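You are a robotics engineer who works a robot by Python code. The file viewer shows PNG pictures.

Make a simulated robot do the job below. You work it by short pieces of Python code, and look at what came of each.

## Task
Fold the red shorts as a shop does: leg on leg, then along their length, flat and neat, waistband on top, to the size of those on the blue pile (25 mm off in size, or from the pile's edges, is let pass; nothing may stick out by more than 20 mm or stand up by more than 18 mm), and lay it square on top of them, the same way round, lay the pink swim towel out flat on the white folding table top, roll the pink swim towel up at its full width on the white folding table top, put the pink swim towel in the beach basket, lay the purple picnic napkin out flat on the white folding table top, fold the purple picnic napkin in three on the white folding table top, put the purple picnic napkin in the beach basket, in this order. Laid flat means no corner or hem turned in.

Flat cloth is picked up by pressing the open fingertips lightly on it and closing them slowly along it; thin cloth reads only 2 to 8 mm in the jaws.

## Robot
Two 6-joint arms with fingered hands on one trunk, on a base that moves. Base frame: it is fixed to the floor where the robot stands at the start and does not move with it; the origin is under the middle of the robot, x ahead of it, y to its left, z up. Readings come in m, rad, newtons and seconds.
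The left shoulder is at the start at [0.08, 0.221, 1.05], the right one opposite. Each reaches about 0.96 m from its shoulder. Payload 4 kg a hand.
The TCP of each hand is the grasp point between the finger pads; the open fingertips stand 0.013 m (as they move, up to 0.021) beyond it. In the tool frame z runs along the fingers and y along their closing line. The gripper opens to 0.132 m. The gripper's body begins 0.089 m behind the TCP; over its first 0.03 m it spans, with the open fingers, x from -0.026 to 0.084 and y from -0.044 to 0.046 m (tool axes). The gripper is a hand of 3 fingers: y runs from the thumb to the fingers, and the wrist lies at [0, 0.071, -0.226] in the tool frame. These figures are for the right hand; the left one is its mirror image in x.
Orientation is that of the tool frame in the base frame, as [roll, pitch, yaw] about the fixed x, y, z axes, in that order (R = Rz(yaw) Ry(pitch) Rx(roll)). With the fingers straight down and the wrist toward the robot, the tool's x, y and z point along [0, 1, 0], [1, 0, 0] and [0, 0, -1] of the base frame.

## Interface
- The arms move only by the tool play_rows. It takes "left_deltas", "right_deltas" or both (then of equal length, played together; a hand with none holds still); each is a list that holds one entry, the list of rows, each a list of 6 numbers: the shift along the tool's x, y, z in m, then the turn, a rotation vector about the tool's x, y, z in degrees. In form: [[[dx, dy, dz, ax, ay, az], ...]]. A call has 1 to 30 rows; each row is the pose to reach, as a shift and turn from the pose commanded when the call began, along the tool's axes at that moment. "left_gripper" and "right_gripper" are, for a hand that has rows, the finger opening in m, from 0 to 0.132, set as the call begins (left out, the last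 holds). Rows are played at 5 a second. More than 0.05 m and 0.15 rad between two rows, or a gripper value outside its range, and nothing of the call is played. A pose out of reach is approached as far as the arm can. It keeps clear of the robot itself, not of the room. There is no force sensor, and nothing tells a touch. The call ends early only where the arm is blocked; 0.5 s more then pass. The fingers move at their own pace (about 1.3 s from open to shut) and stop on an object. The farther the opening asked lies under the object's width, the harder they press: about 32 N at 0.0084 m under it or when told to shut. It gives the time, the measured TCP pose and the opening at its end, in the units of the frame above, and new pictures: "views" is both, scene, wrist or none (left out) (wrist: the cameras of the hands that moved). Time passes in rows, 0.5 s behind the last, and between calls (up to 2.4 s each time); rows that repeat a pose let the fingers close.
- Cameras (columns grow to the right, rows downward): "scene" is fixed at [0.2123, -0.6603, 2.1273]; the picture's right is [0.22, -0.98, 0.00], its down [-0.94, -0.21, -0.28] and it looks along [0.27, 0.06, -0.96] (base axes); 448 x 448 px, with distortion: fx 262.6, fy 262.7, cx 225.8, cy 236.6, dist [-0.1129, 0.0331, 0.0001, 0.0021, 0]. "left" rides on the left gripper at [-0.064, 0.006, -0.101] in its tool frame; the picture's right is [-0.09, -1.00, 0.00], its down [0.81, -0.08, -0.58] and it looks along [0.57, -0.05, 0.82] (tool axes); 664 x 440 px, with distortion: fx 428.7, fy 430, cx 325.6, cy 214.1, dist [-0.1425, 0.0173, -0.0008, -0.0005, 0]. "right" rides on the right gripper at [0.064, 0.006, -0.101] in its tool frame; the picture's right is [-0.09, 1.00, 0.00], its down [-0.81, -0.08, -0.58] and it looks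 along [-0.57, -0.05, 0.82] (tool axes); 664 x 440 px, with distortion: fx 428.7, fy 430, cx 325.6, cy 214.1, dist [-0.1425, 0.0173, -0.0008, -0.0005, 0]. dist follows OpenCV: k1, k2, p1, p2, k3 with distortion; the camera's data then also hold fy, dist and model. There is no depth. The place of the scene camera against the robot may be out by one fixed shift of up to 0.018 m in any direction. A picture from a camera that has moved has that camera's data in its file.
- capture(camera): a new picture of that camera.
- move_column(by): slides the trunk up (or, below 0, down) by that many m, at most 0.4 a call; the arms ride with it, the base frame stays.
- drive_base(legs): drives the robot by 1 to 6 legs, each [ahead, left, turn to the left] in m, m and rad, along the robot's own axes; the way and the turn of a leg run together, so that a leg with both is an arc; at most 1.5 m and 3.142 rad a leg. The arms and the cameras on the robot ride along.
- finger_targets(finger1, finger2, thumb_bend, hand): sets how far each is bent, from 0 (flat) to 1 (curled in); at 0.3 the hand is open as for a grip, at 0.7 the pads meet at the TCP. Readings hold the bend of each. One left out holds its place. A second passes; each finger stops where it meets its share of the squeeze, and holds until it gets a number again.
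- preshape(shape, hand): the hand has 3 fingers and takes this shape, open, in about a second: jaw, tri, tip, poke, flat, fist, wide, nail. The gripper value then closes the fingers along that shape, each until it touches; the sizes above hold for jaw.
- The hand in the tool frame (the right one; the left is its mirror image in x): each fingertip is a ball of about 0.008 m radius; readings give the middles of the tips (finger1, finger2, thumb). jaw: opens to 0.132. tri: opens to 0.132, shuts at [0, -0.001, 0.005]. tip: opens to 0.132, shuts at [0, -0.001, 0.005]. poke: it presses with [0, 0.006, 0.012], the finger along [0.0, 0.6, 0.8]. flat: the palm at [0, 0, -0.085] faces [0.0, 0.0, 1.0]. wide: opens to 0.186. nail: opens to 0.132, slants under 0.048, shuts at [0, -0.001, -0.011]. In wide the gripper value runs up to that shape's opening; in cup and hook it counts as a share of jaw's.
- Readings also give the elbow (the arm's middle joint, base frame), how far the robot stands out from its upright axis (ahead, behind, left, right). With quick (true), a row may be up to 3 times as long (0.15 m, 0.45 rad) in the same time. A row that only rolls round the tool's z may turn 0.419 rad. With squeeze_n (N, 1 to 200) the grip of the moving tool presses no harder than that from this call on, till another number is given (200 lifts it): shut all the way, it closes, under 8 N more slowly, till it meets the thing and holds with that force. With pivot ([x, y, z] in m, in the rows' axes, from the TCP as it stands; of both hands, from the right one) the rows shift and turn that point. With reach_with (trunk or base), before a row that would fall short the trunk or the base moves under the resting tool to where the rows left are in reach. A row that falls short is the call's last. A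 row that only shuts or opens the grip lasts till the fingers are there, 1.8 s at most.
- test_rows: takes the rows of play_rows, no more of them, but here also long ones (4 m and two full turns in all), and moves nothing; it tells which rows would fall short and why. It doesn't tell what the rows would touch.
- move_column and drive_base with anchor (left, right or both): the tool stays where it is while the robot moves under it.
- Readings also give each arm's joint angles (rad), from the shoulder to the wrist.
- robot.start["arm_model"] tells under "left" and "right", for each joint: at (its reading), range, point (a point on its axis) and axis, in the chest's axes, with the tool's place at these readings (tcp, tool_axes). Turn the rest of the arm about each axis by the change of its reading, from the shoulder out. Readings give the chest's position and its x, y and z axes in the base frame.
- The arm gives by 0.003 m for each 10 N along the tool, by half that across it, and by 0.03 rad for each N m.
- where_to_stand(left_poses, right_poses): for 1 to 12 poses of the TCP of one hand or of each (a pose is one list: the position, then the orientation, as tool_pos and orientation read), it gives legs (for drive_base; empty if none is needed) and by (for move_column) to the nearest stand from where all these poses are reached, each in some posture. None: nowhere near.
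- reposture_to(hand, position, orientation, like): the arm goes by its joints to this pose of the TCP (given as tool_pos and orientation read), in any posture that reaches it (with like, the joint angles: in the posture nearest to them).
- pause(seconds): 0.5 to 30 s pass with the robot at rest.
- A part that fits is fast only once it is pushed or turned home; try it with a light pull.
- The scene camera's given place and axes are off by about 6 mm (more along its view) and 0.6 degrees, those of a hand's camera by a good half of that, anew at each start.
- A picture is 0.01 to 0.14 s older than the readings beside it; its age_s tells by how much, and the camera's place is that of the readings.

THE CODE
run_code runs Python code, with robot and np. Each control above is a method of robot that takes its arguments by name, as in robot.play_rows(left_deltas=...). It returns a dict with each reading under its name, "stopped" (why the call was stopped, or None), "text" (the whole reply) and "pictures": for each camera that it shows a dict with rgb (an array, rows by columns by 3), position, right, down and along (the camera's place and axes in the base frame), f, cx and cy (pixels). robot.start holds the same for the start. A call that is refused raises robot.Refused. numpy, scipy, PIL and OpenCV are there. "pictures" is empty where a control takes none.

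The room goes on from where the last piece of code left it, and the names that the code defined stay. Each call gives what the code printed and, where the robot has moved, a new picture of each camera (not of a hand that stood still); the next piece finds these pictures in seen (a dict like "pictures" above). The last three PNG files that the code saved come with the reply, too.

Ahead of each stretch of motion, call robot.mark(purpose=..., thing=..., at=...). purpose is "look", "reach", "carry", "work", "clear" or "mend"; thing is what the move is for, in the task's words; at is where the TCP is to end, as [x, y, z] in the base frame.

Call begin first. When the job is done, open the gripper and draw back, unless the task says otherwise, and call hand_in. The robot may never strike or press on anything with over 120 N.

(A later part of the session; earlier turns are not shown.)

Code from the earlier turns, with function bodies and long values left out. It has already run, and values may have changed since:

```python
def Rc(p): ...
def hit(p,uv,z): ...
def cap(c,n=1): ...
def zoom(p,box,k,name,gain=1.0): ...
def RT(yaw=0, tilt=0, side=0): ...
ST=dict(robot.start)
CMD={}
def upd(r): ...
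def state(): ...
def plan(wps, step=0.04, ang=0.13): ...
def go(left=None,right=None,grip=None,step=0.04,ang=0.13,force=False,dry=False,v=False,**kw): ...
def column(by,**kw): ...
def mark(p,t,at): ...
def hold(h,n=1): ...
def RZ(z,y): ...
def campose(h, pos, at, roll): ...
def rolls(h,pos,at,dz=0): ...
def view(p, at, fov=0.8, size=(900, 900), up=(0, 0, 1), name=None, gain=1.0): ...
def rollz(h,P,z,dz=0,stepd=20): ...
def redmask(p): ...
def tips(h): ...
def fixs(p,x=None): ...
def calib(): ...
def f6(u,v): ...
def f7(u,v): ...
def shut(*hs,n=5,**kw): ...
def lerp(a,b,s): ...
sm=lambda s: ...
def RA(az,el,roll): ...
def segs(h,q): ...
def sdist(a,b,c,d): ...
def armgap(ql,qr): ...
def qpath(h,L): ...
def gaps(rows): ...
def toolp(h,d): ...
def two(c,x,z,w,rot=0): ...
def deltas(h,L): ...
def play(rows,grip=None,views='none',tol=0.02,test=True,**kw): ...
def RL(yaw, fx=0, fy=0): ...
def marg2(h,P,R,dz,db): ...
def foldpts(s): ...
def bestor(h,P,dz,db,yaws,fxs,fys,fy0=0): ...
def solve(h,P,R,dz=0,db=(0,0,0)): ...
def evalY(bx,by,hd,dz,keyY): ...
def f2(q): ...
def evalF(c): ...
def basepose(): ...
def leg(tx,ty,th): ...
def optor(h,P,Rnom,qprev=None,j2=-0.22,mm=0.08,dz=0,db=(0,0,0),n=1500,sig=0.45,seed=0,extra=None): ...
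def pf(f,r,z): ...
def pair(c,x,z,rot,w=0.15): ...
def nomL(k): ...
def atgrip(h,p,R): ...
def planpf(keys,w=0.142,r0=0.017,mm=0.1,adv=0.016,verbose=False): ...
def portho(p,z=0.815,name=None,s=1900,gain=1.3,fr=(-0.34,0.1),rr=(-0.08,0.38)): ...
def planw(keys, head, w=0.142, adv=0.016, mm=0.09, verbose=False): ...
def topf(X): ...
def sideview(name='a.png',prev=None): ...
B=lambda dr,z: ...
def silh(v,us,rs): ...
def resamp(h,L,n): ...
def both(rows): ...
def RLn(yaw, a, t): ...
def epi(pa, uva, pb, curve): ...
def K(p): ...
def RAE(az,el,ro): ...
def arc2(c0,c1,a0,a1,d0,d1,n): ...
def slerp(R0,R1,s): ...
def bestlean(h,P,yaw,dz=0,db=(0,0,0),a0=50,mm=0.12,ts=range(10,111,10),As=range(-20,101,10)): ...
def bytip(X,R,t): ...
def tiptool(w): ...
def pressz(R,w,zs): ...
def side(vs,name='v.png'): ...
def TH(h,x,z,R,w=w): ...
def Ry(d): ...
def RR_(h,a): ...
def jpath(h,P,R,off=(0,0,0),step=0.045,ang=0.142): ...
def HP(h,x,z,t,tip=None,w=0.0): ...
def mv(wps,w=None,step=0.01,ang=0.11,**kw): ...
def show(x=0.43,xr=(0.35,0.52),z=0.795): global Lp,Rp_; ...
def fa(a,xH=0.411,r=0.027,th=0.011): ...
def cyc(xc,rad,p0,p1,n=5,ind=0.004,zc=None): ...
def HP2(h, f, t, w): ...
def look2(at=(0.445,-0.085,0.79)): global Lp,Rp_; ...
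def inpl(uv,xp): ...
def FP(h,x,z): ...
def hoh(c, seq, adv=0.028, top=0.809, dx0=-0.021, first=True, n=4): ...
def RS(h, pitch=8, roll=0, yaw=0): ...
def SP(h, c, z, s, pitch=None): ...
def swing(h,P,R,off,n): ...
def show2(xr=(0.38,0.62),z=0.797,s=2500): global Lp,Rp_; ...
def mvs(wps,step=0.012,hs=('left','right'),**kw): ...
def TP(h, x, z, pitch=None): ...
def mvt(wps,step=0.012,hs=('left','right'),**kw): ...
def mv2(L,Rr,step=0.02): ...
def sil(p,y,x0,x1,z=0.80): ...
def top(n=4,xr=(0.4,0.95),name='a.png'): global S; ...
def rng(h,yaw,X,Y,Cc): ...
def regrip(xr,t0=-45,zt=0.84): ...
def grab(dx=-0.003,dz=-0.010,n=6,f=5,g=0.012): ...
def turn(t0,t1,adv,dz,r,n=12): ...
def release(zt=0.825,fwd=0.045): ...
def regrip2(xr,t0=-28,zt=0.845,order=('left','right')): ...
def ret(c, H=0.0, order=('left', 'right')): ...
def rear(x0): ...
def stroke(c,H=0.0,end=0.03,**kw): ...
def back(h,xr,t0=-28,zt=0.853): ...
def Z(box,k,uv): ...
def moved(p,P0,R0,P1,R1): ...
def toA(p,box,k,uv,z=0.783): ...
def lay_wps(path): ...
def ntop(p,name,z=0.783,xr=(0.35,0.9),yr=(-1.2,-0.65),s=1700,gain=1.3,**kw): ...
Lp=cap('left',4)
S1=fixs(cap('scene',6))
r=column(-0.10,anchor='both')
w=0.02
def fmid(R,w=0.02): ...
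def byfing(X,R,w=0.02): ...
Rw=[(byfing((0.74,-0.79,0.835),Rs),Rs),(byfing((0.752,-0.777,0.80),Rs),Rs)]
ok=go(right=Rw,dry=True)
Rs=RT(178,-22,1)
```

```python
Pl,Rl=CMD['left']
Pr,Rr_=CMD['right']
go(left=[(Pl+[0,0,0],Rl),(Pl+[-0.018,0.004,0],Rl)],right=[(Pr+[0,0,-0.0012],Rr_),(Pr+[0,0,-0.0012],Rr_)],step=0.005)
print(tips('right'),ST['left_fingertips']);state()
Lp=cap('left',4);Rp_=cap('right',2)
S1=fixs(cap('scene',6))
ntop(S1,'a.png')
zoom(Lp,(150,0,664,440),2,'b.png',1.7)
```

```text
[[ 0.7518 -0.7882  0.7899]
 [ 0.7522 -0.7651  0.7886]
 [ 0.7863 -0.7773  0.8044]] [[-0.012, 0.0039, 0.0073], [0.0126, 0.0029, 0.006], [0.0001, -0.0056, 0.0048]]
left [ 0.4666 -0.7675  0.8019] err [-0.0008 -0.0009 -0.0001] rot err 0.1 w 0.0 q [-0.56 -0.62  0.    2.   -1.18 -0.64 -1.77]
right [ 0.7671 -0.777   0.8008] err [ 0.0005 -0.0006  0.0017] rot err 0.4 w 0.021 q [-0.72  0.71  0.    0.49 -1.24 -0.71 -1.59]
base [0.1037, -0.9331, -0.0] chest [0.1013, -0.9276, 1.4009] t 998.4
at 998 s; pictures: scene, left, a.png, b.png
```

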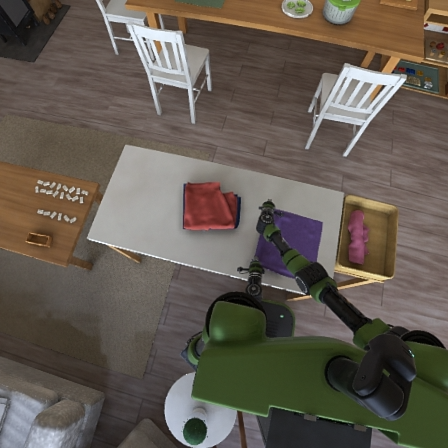

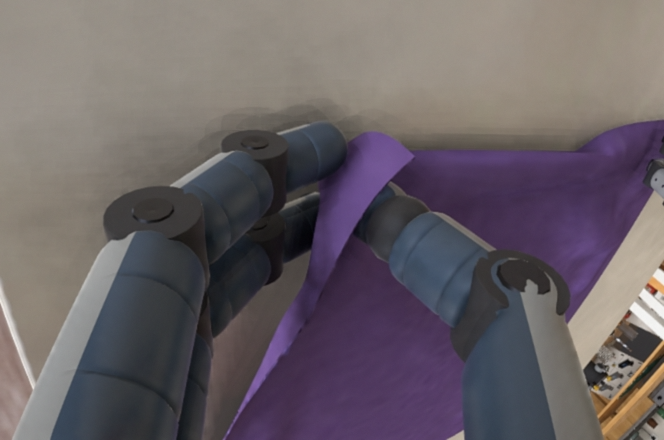

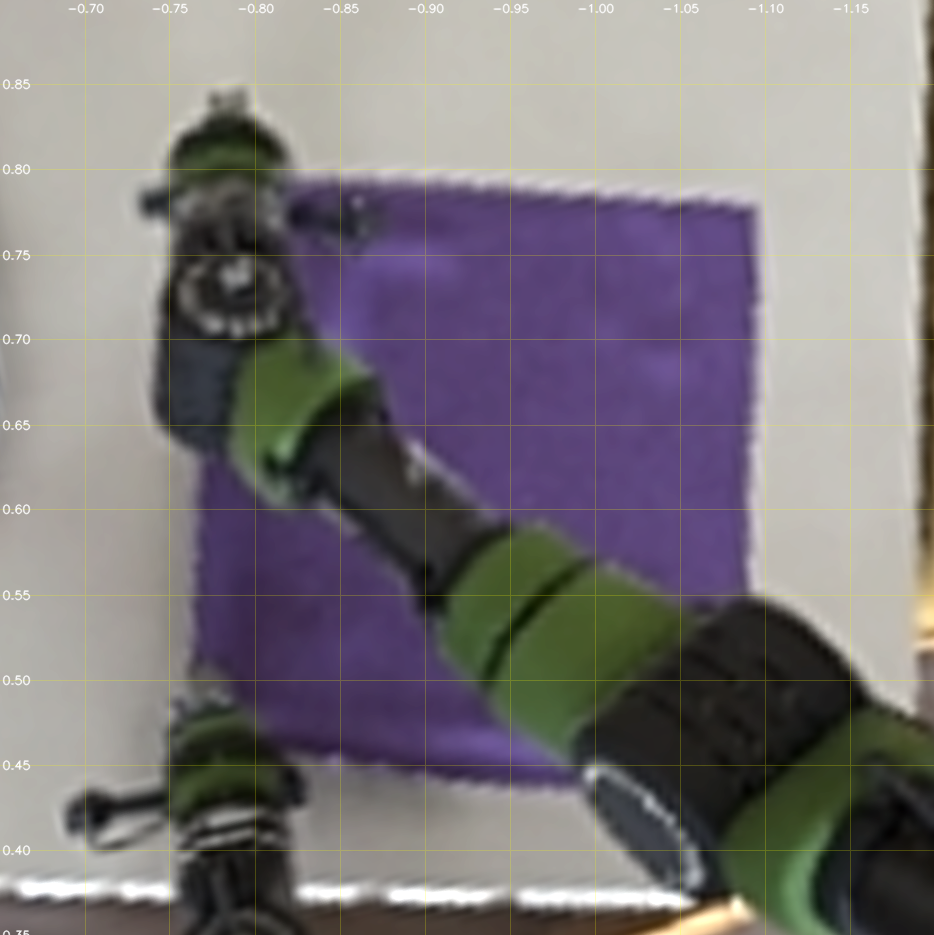

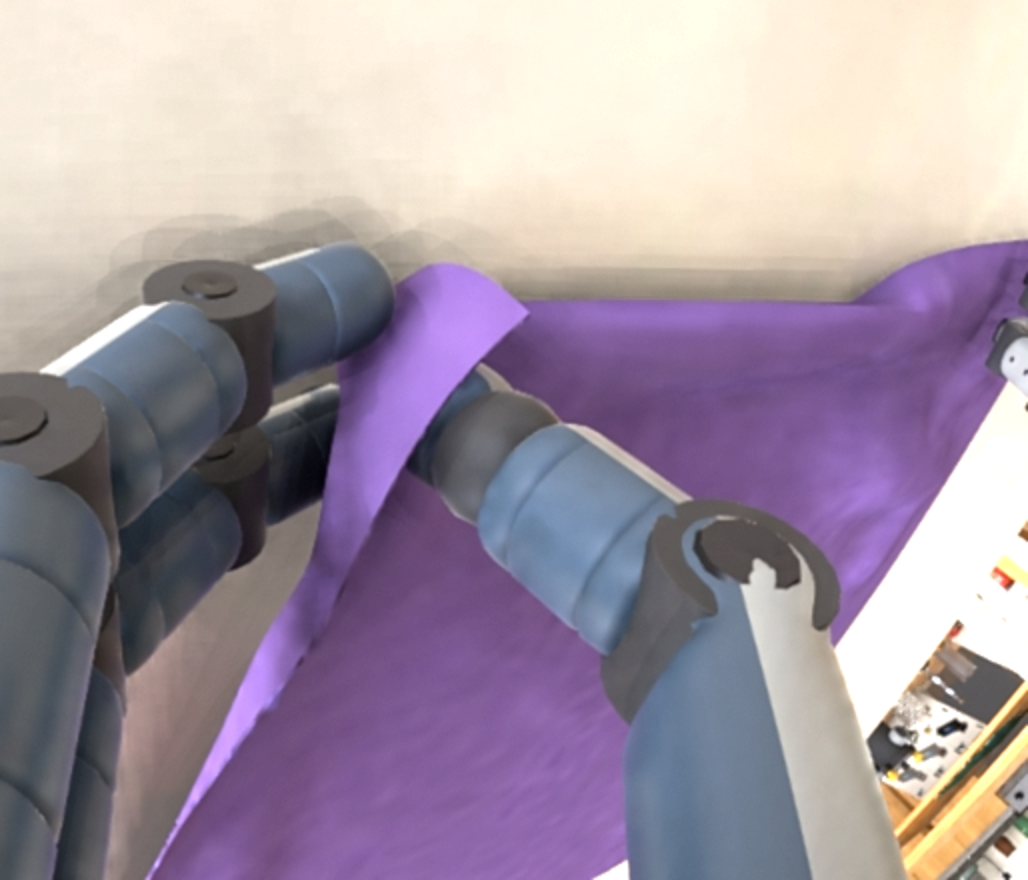

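```python
Pl,Rl=CMD['left']
go(left=[(Pl+[-0.011,0.004,-0.002],Rl)],step=0.004)
print(tips('right'),tips('left'),ST['left_fingertips']);state()
Lp=cap('left',6);Rp_=cap('right',6)
zoom(Rp_,(200,0,664,300),2.4,'a.png',1.9)
zoom(Lp,(300,60,664,300),3,'b.png',1.9)
```

```text
[[ 0.7501 -0.7863  0.7908]
 [ 0.7505 -0.7635  0.7891]
 [ 0.7846 -0.7754  0.8053]] [[ 0.4566 -0.75    0.7932]
 [ 0.4589 -0.7745  0.7948]
 [ 0.4659 -0.7605  0.8003]] [[-0.012, 0.0039, 0.0073], [0.0126, 0.0029, 0.006], [-0.0008, -0.0069, 0.005]]
left [ 0.4576 -0.762   0.8015] err [0.0012 0.0006 0.0015] rot err 0.1 w 0.0 q [-0.58 -0.65  0.    2.   -1.22 -0.65 -1.72]
right [ 0.7654 -0.7751  0.8017] err [-0.0012  0.0013  0.0026] rot err 0.3 w 0.0209 q [-0.72  0.71  0.    0.49 -1.23 -0.71 -1.6 ]
base [0.1037, -0.9331, -0.0] chest [0.1009, -0.9277, 1.4009] t 999.5
at 999 s; pictures: scene, left, a.png, b.png
```

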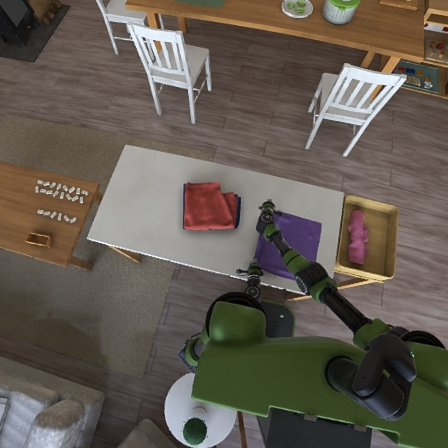

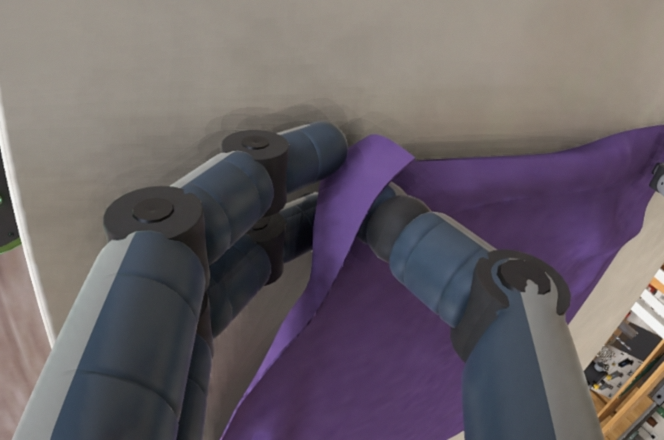

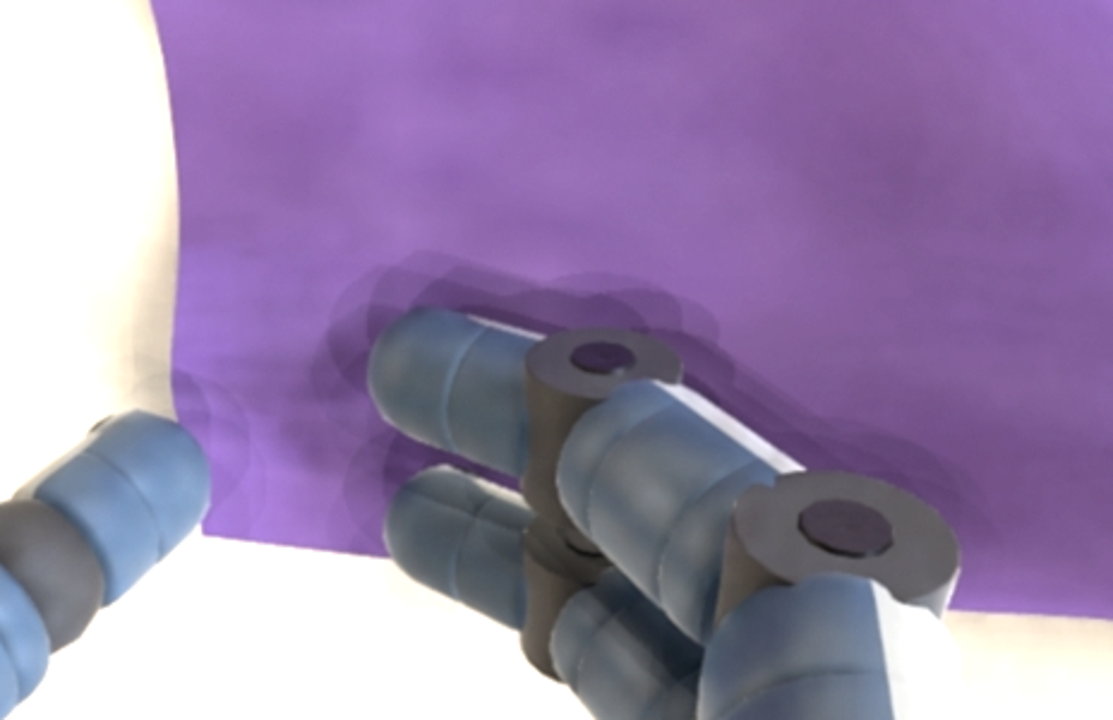

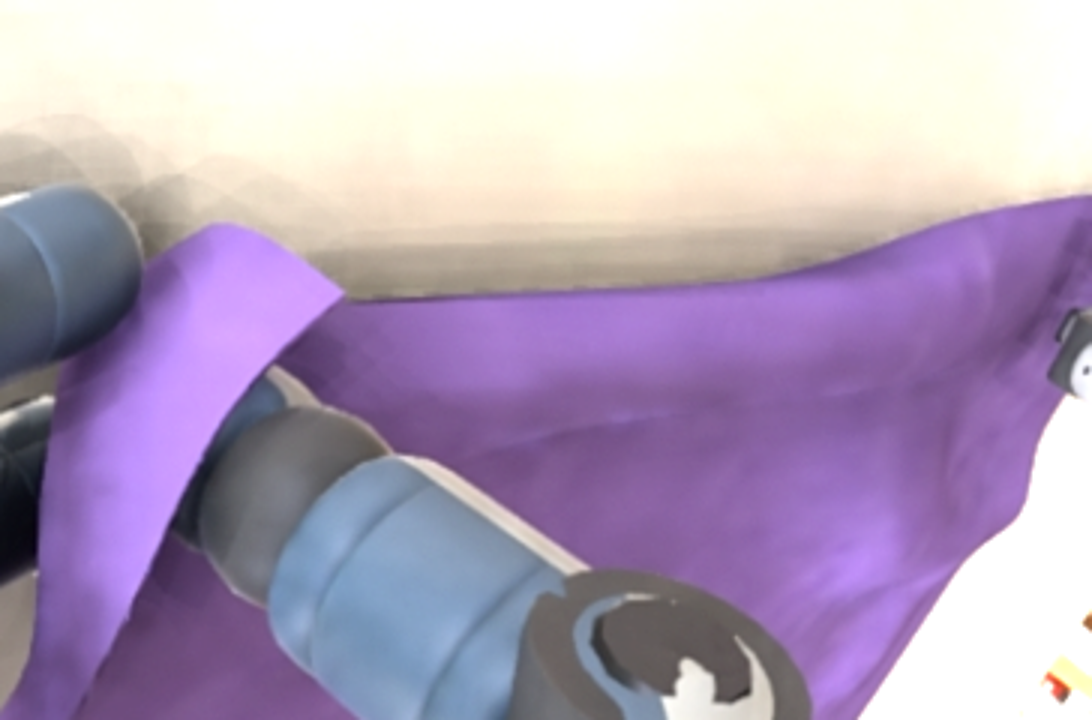

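```python
mark('clear','purple picnic napkin',(0.41,-0.765,0.87))
def byth(X,R,w): return np.array(X,float)-R@np.array([0,-(w/2+0.0085),0.0045])
w=0.03
R1,R2=RT(186,-14,0),RT(187,-2,0)
Lw=[(byth((0.474,-0.762,0.806),R1,w),R1),(byth((0.465,-0.762,0.797),R2,w),R2),(byth((0.445,-0.760,0.7935),R2,w),R2),(byth((0.42,-0.758,0.7935),R2,w),R2),(byth((0.42,-0.765,0.83),R2,w),R2),((0.42,-0.765,0.88),RT(188,-5,0))]
for P,R in Lw: print((P+tiptool(w)@R.T)[:,2].round(4))
ok=go(left=Lw,dry=True,step=[0.01,0.01,0.01,0.012,0.02,0.03])
if ok:
    go(left=Lw,grip={'left':w},step=[0.01,0.01,0.01,0.012,0.02,0.03])
    Rw=[(CMD['right'][0]+[-0.002,-0.002,0.02],RT(178,-22,-2)),((0.70,-0.88,0.87),RT(174,-18,-6)),((0.56,-1.02,0.89),RT(172,-10,0))]
    go(right=Rw,step=[0.012,0.04,0.04],grip={'right':0.04})
    state()
    Lp=cap('left',4);Rp_=cap('right',4)
    S1=fixs(cap('scene',8))
    ntop(S1,'a.png')
```

```text
[0.7927 0.7927 0.8057]
[0.7933 0.7933 0.7967]
[0.7898 0.7898 0.7932]
[0.7898 0.7898 0.7932]
[0.8263 0.8263 0.8297]
[0.8714 0.8714 0.8773]
chk left n 14 margin 0.19 elbowz 1.05 jump 0.33 qend [-0.43 -0.58  0.    2.37 -0.44 -1.13 -2.52]  []
left [ 0.42   -0.7655  0.8803] err [ 0.     -0.0005  0.0003] rot err 0.4 w 0.0303 q [-0.45 -0.59  0.    2.36 -0.46 -1.13 -2.49]
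right [ 0.5604 -1.0207  0.8923] err [ 0.0004 -0.0007  0.0023] rot err 0.3 w 0.0403 q [-0.48 -0.17  0.    2.08 -0.5  -1.19 -2.51]
base [0.1037, -0.9331, -0.0] chest [0.1007, -0.9269, 1.4007] t 1006.5
at 1007 s; pictures: scene, right, left, a.png
```

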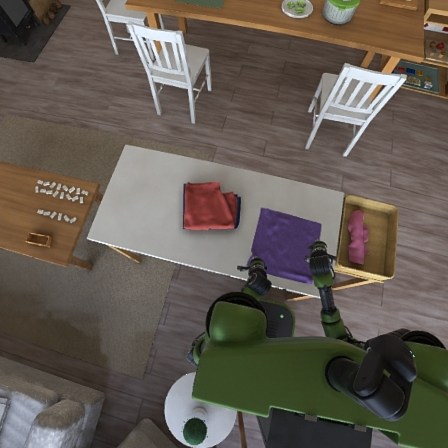

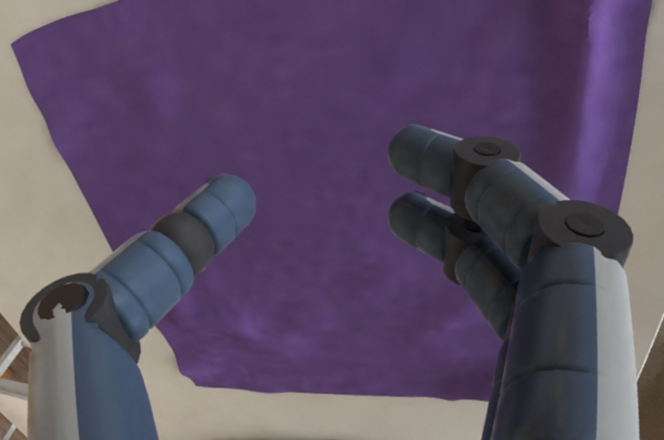

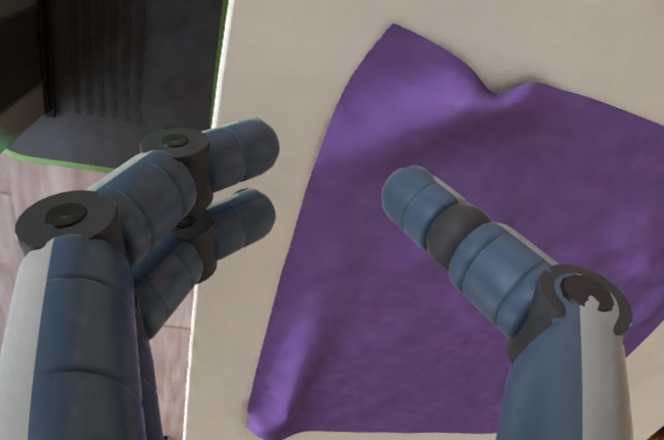

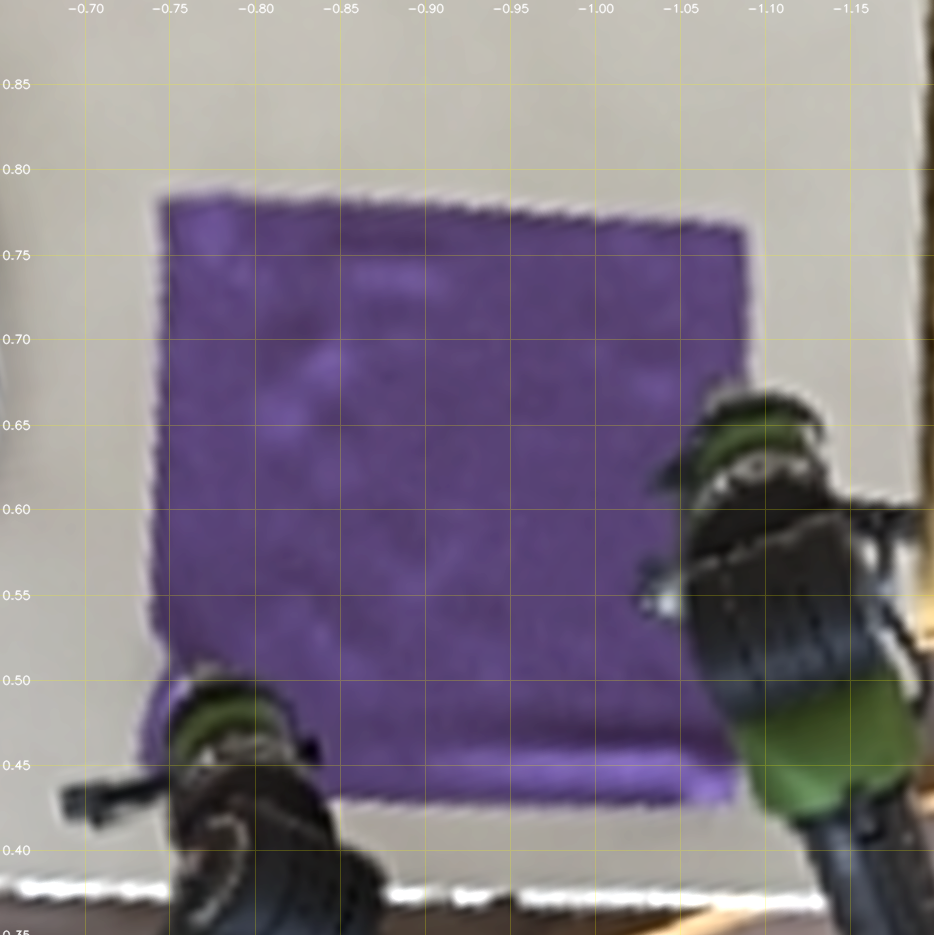

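```python
mark('reach','purple picnic napkin',(0.465,-1.065,0.85))
Rw=[((0.46,-1.085,0.86),RT(175,0,-4))]
ok=go(right=Rw,dry=True)
if ok:
    go(right=Rw,grip={'right':0.05})
    Lp=cap('left',10);Rp_=cap('right',10);LN11,RN11=Lp,Rp_
    zoom(Rp_,(180,20,520,300),3.2,'a.png',1.9)
    zoom(Lp,(230,0,664,440),2.3,'b.png',1.9)
    S1=fixs(cap('scene',8))
    ntop(S1,'c.png')
```

```text
chk right n 4 margin 0.24 elbowz 1.02 jump 0.09 qend [-0.25 -0.44  0.    2.25 -0.18 -1.13 -2.76]  []
at 1008 s; pictures: scene, right, a.png, b.png, c.png
```

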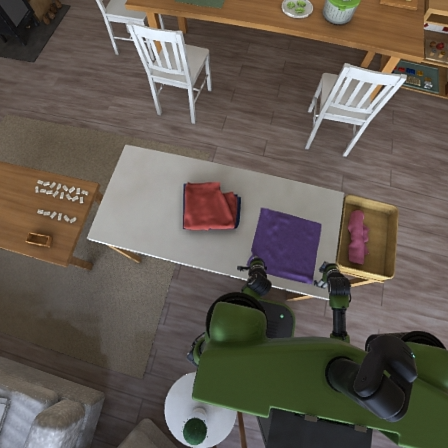

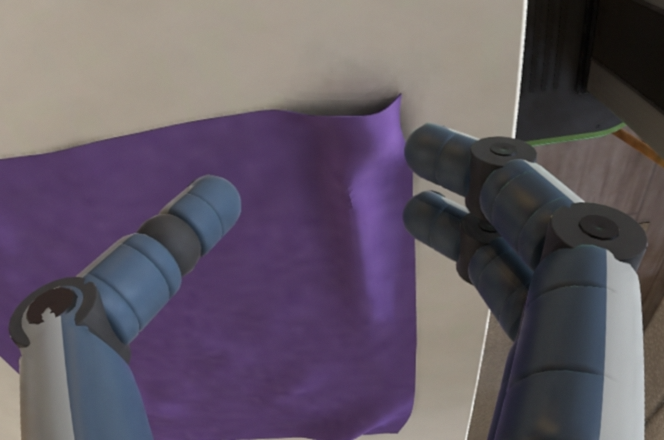

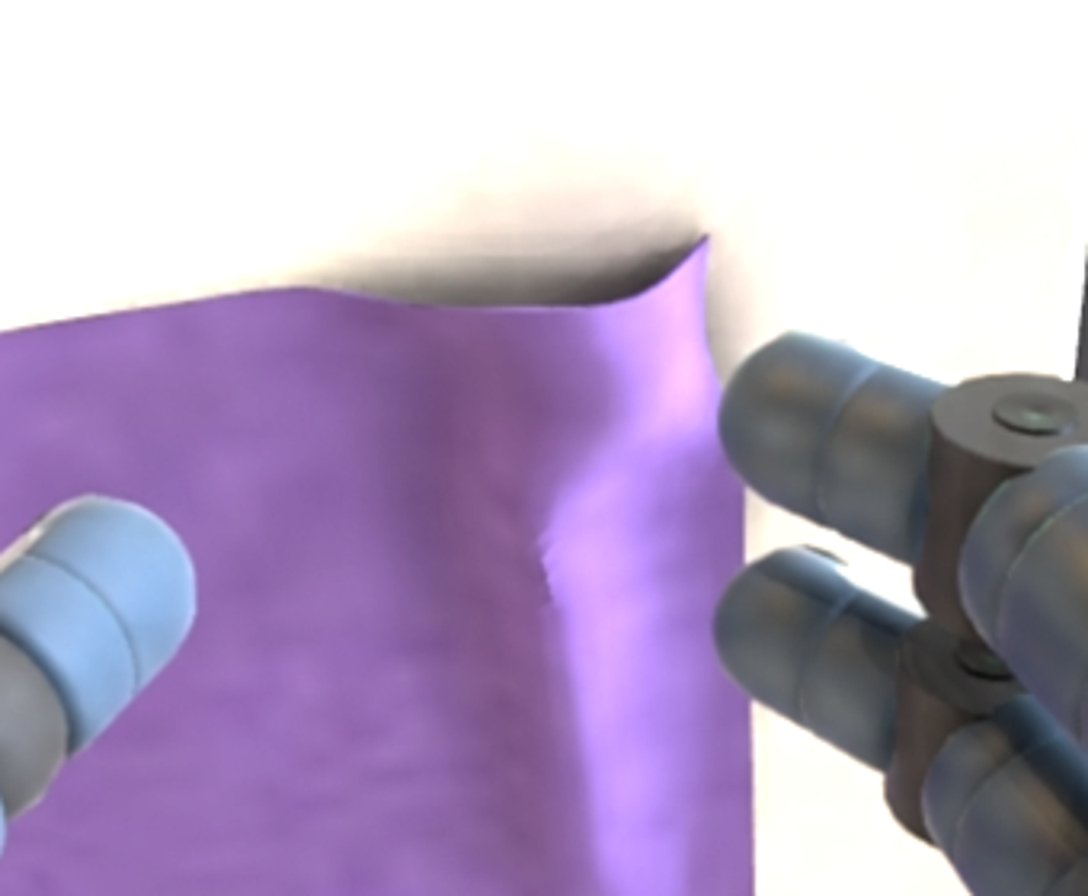

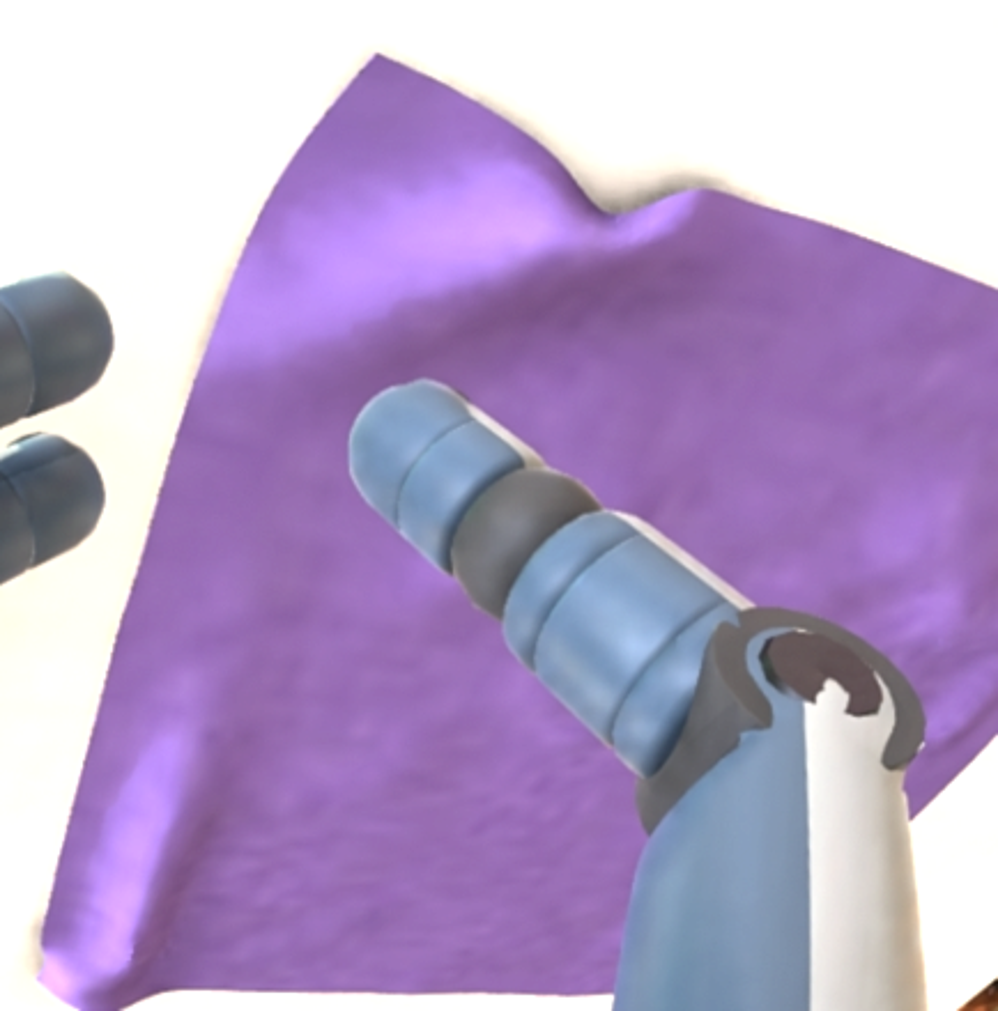

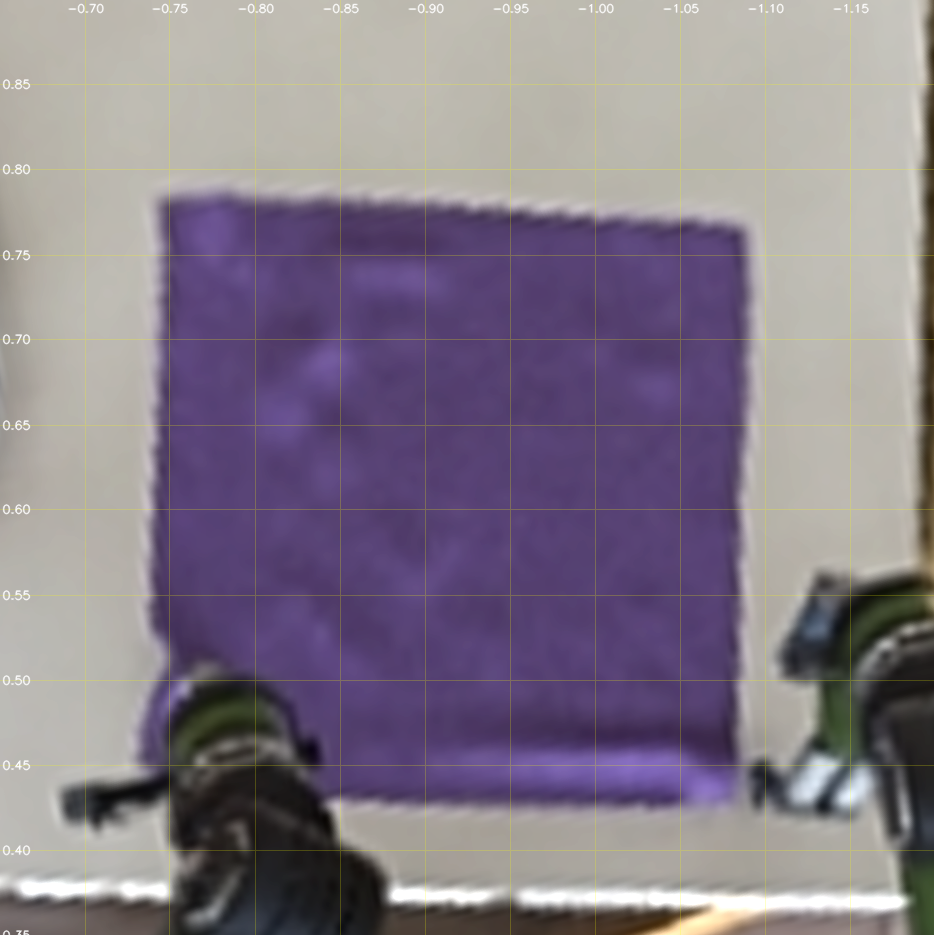

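```python
ntop(LN11,'a.png',xr=(0.39,0.6),yr=(-0.92,-0.69),s=4000,gain=1.7,grid=0.02)
ntop(RN11,'b.png',xr=(0.39,0.6),yr=(-1.12,-0.89),s=4000,gain=1.7,grid=0.02)
print(ST['left_fingertips'],ST['right_fingertips'])
for yw in (165,170,175,180): print(yw,solve('left',(0.50,-0.752,0.795),RT(yw,0)))
```

```text
[[-0.013, 0.0231, 0.005], [0.0122, 0.0233, 0.0054], [-0.0004, -0.0242, 0.0042]] [[0.0117, 0.0333, 0.0054], [-0.0118, 0.033, 0.0068], [0.0001, -0.0345, 0.0049]]
165 (array([-0.1077, -0.3399,  0.    ,  1.9957,  0.1205, -0.9654,  2.9518]), np.float64(0.05016715859693388))
170 (array([-0.1317, -0.3415,  0.    ,  1.9969,  0.0338, -0.9562,  3.0866]), np.float64(-0.08465452631855452))
175 (array([-0.1558, -0.3413,  0.    ,  1.9967, -0.0541, -0.9571, -3.0607]), np.float64(-0.05873174154151206))
180 (array([-0.1797, -0.3393,  0.    ,  1.9951, -0.1404, -0.9682, -2.9263]), np.float64(0.0756201138891277))
at 1008 s; pictures: a.png, b.png
```

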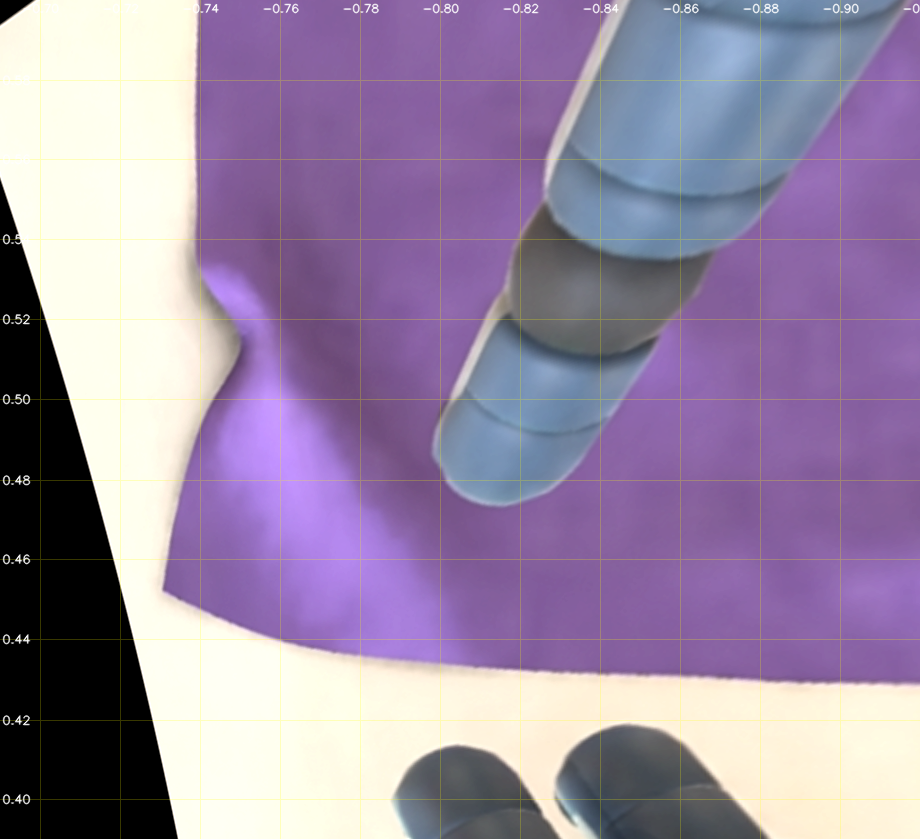

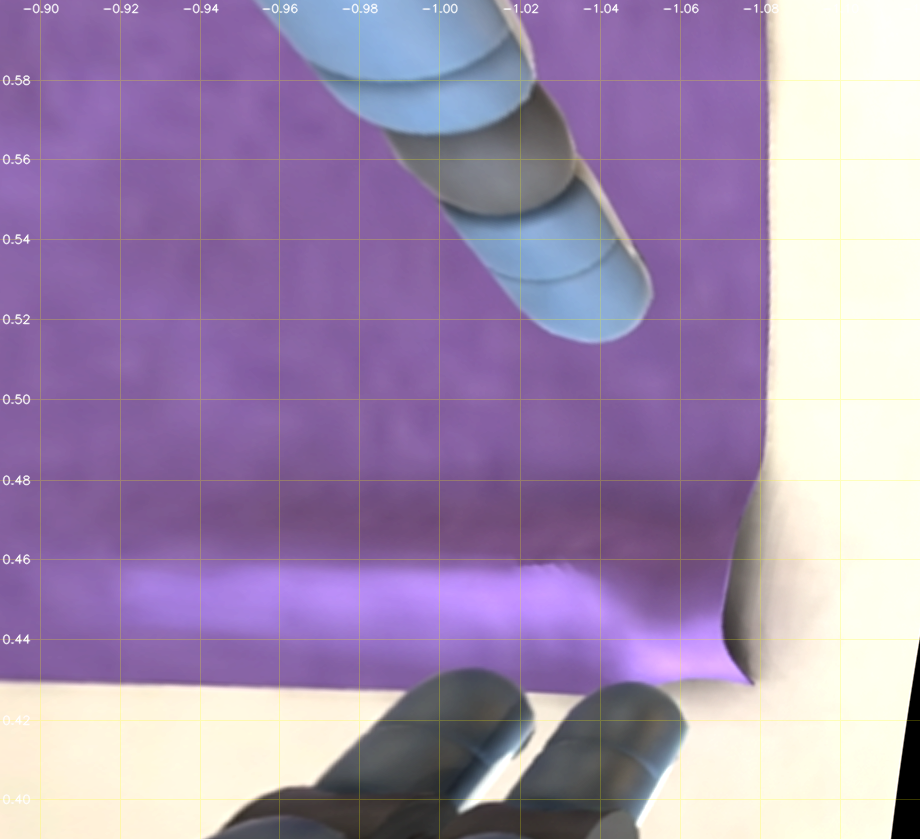

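```python
mark('work','purple picnic napkin',(0.49,-0.90,0.794))
RlS,RrS=RT(181,1.0),RT(177,1.3)
wl,wr=0.078,0.053
PL=np.array([0.5075,-0.755,0.7935]);PR=np.array([0.474,-1.046,0.794])
Lw=[(PL+[-0.01,0,0.05],RlS),(PL+[0.002,0,0.02],RlS),(PL+[0,0,0.008],RlS),(PL,RlS)]
Rw=[(PR+[0.0,-0.005,0.045],RrS),(PR+[0.005,0,0.02],RrS),(PR+[0.002,0,0.008],RrS),(PR,RrS)]
ok=go(left=Lw,right=Rw,dry=True,step=[0.03,0.02,0.008,0.005])
if ok:
    go(left=Lw,right=Rw,grip={'left':wl,'right':wr},step=[0.03,0.02,0.008,0.005])
    state();print(tips('left'),tips('right'),ST['left_bend'],ST['right_bend'])
```

```text
chk left n 9 margin 0.09 elbowz 1.02 jump 0.19 qend [-0.19 -0.31  0.    1.97 -0.15 -1.   -2.9 ]  []
chk right n 9 margin 0.29 elbowz 1.03 jump 0.06 qend [-0.43 -0.35  0.    2.   -0.34 -1.06 -2.58]  []
left [ 0.508  -0.7567  0.7955] err [ 0.0005 -0.0017  0.002 ] rot err 0.3 w 0.0777 q [-0.19 -0.31  0.    1.96 -0.16 -0.98 -2.9 ]
right [ 0.4756 -1.0482  0.797 ] err [ 0.0016 -0.0022  0.003 ] rot err 0.3 w 0.053 q [-0.43 -0.35  0.    2.   -0.34 -1.05 -2.58]
base [0.1037, -0.9331, -0.0] chest [0.1007, -0.9273, 1.4007] t 1010.0
[[ 0.4616 -0.7452  0.7914]
 [ 0.4618 -0.7694  0.7915]
 [ 0.5562 -0.7553  0.7913]] [[ 0.4407 -1.0583  0.7934]
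 [ 0.4417 -1.0352  0.7931]
 [ 0.5114 -1.0497  0.7928]] [0.47, 0.47, 0.46] [0.54, 0.54, 0.54]
at 1010 s; pictures: scene, right, left
```

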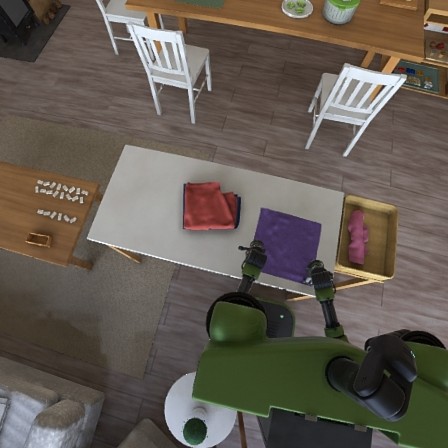

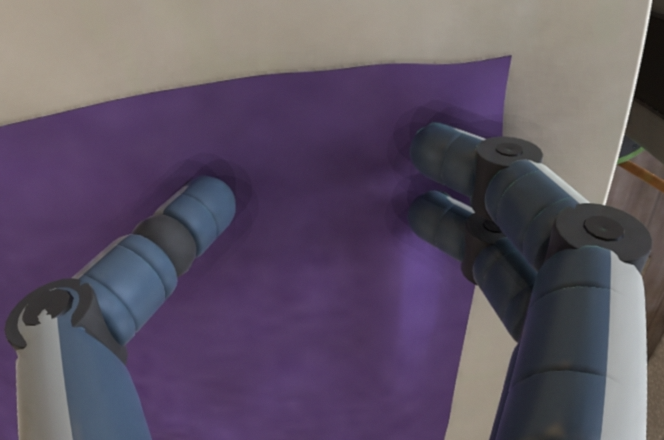

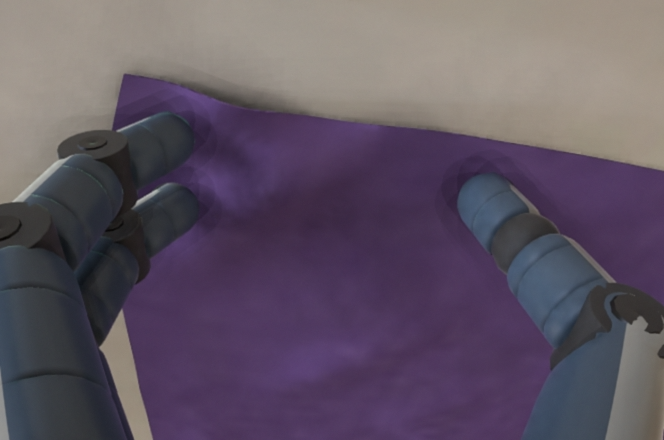

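```python
upd(robot.finger_targets(finger1=0.42,finger2=0.42,hand='left'))
upd(robot.finger_targets(finger1=0.495,finger2=0.495,hand='right'))
print(tips('left'),tips('right'))
mark('clear','purple picnic napkin',(0.47,-0.90,0.87))
Lw=[(PL+[0,0,0.015],RlS),((0.48,-0.735,0.87),RT(186,-3,0))]
Rw=[(PR+[0,0,0.015],RrS),((0.47,-1.085,0.87),RT(174,-3,0))]
go(left=Lw,right=Rw,step=[0.008,0.03])
state()
Lp=cap('left',6);Rp_=cap('right',6);LN12,RN12=Lp,Rp_
S1=fixs(cap('scene',8))
ntop(S1,'c.png')
zoom(Lp,(0,0,664,440),1.7,'a.png',1.8);zoom(Rp_,(0,0,664,440),1.7,'b.png',1.8)
```

```text
[[ 0.4534 -0.7456  0.7902]
 [ 0.4538 -0.7698  0.7901]
 [ 0.556  -0.7553  0.7913]] [[ 0.4329 -1.058   0.7924]
 [ 0.4333 -1.0343  0.7922]
 [ 0.5113 -1.0497  0.7927]]
left [ 0.478  -0.7362  0.8695] err [-0.002  -0.0012 -0.0005] rot err 0.3 w 0.0875 q [-0.18 -0.43  0.    2.25 -0.22 -1.1  -2.84]
right [ 0.4727 -1.0849  0.8724] err [0.0027 0.0001 0.0024] rot err 0.3 w 0.0635 q [-0.33 -0.42  0.    2.25 -0.32 -1.15 -2.68]
base [0.1037, -0.9331, -0.0] chest [0.1006, -0.9273, 1.4007] t 1013.4
at 1013 s; pictures: scene, right, left, c.png, a.png, b.png
```

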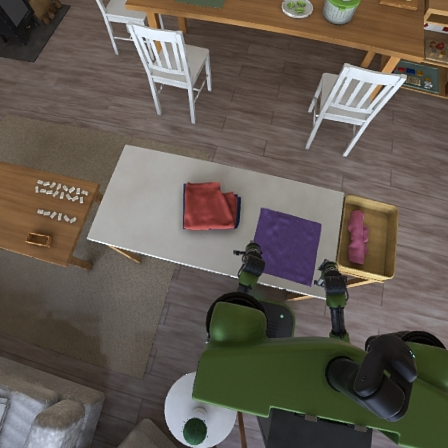

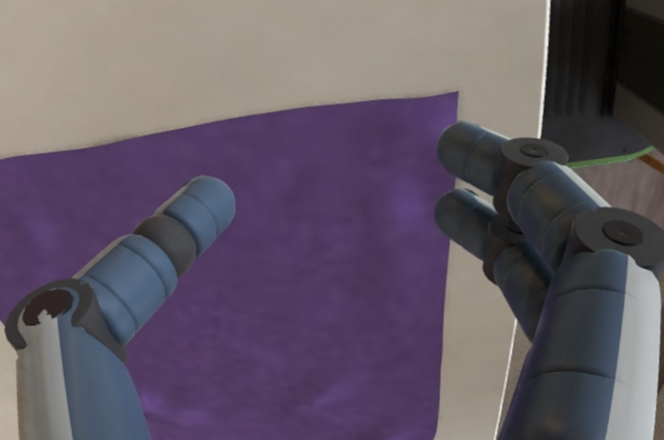

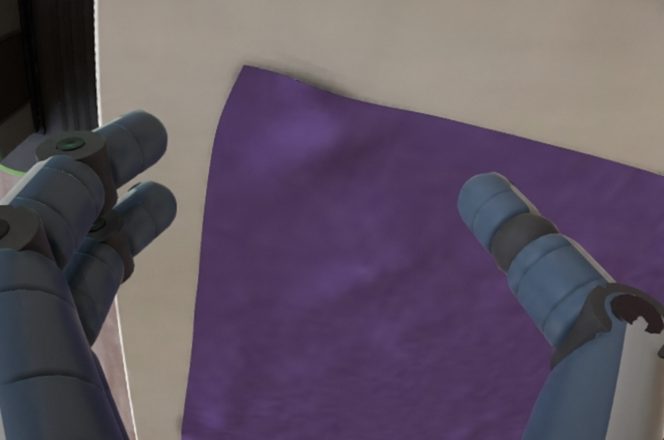

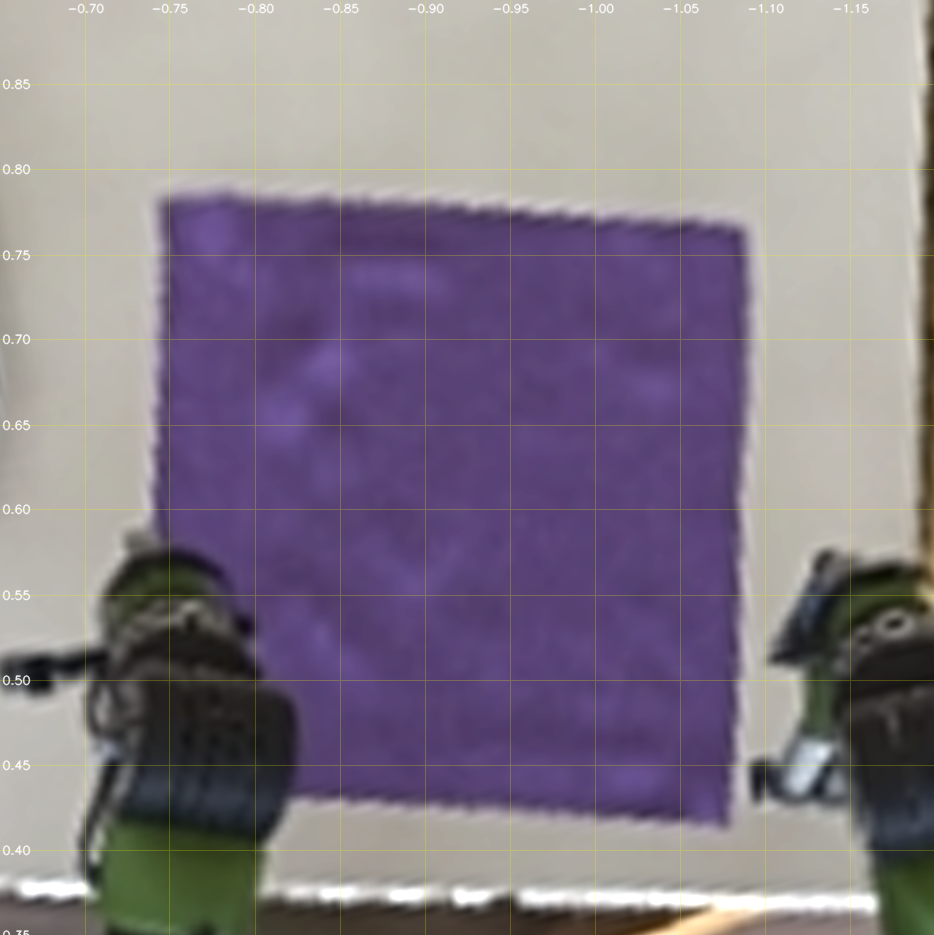

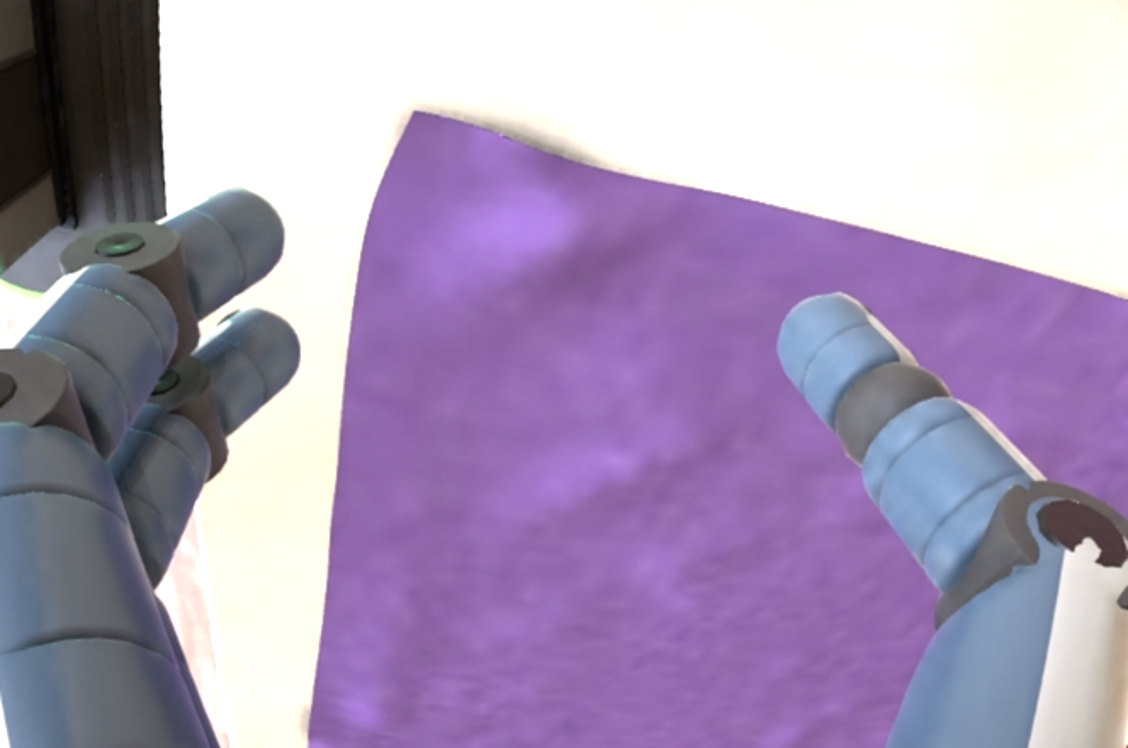

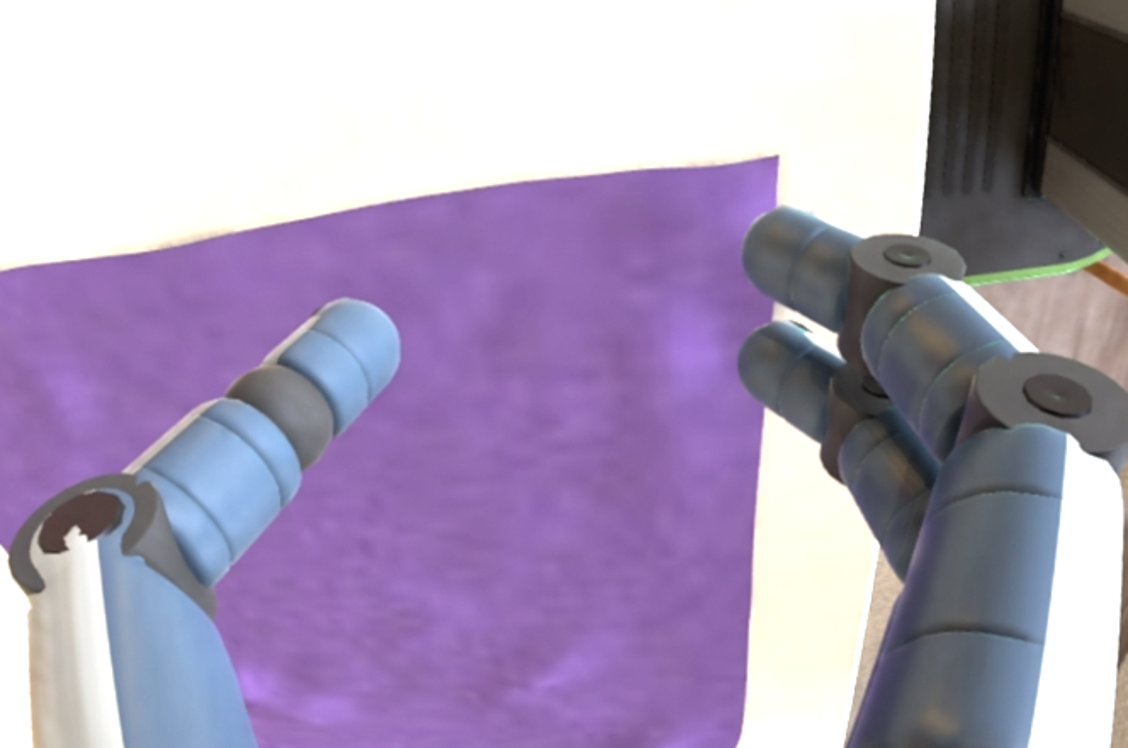

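```python
upd(robot.pause(seconds=2.0))
NL=hit(LN12,[(243.5,65.5)],0.783)[0];NR=hit(RN12,[(458,91)],0.783)[0];print(NL,NR)
ntop(LN12,'a.png',xr=(0.39,0.6),yr=(-0.92,-0.69),s=4000,gain=1.7,grid=0.02)
ntop(RN12,'b.png',xr=(0.39,0.6),yr=(-1.12,-0.89),s=4000,gain=1.7,grid=0.02)
for h,P,yw in (('left',(0.605,-0.765,0.805),184),('right',(0.59,-1.065,0.805),176)):
    print(h,[(t,round(float(solve(h,P,RT(yw,t))[1]),2),solve(h,P,RT(yw,t))[0].round(2)) for t in (0,20,35,50)])
for h,P,yw in (('left',(0.465,-0.755,0.795),181),('right',(0.45,-1.06,0.795),177)):
    print(h,[(t,round(float(solve(h,P,RT(yw,t))[1]),2)) for t in (0,)])
```

```text
[ 0.4462 -0.7302  0.783 ] [ 0.4165 -1.0767  0.783 ]
left [(0, 0.14, array([-0.18, -0.05,  0.  ,  1.77, -0.18, -1.04, -2.86])), (20, 0.06, array([-0.13,  0.16,  0.  ,  1.55, -0.07, -1.36, -2.94])), (35, 0.04, array([-0.11,  0.33,  0.  ,  1.28, -0.02, -1.52, -2.97])), (50, 0.02, array([-0.09,  0.53,  0.  ,  0.89,  0.03, -1.59, -2.98]))]
right [(0, 0.23, array([-0.25, -0.08,  0.  ,  1.79, -0.24, -1.05, -2.77])), (20, 0.13, array([-0.19,  0.13,  0.  ,  1.58, -0.09, -1.37, -2.88])), (35, 0.09, array([-0.16,  0.29,  0.  ,  1.33, -0.02, -1.54, -2.91])), (50, 0.07, array([-0.14,  0.48,  0.  ,  0.96,  0.04, -1.62, -2.94]))]
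left [(0, 0.16)]
right [(0, 0.44)]
at 1015 s; pictures: scene, a.png, b.png
```

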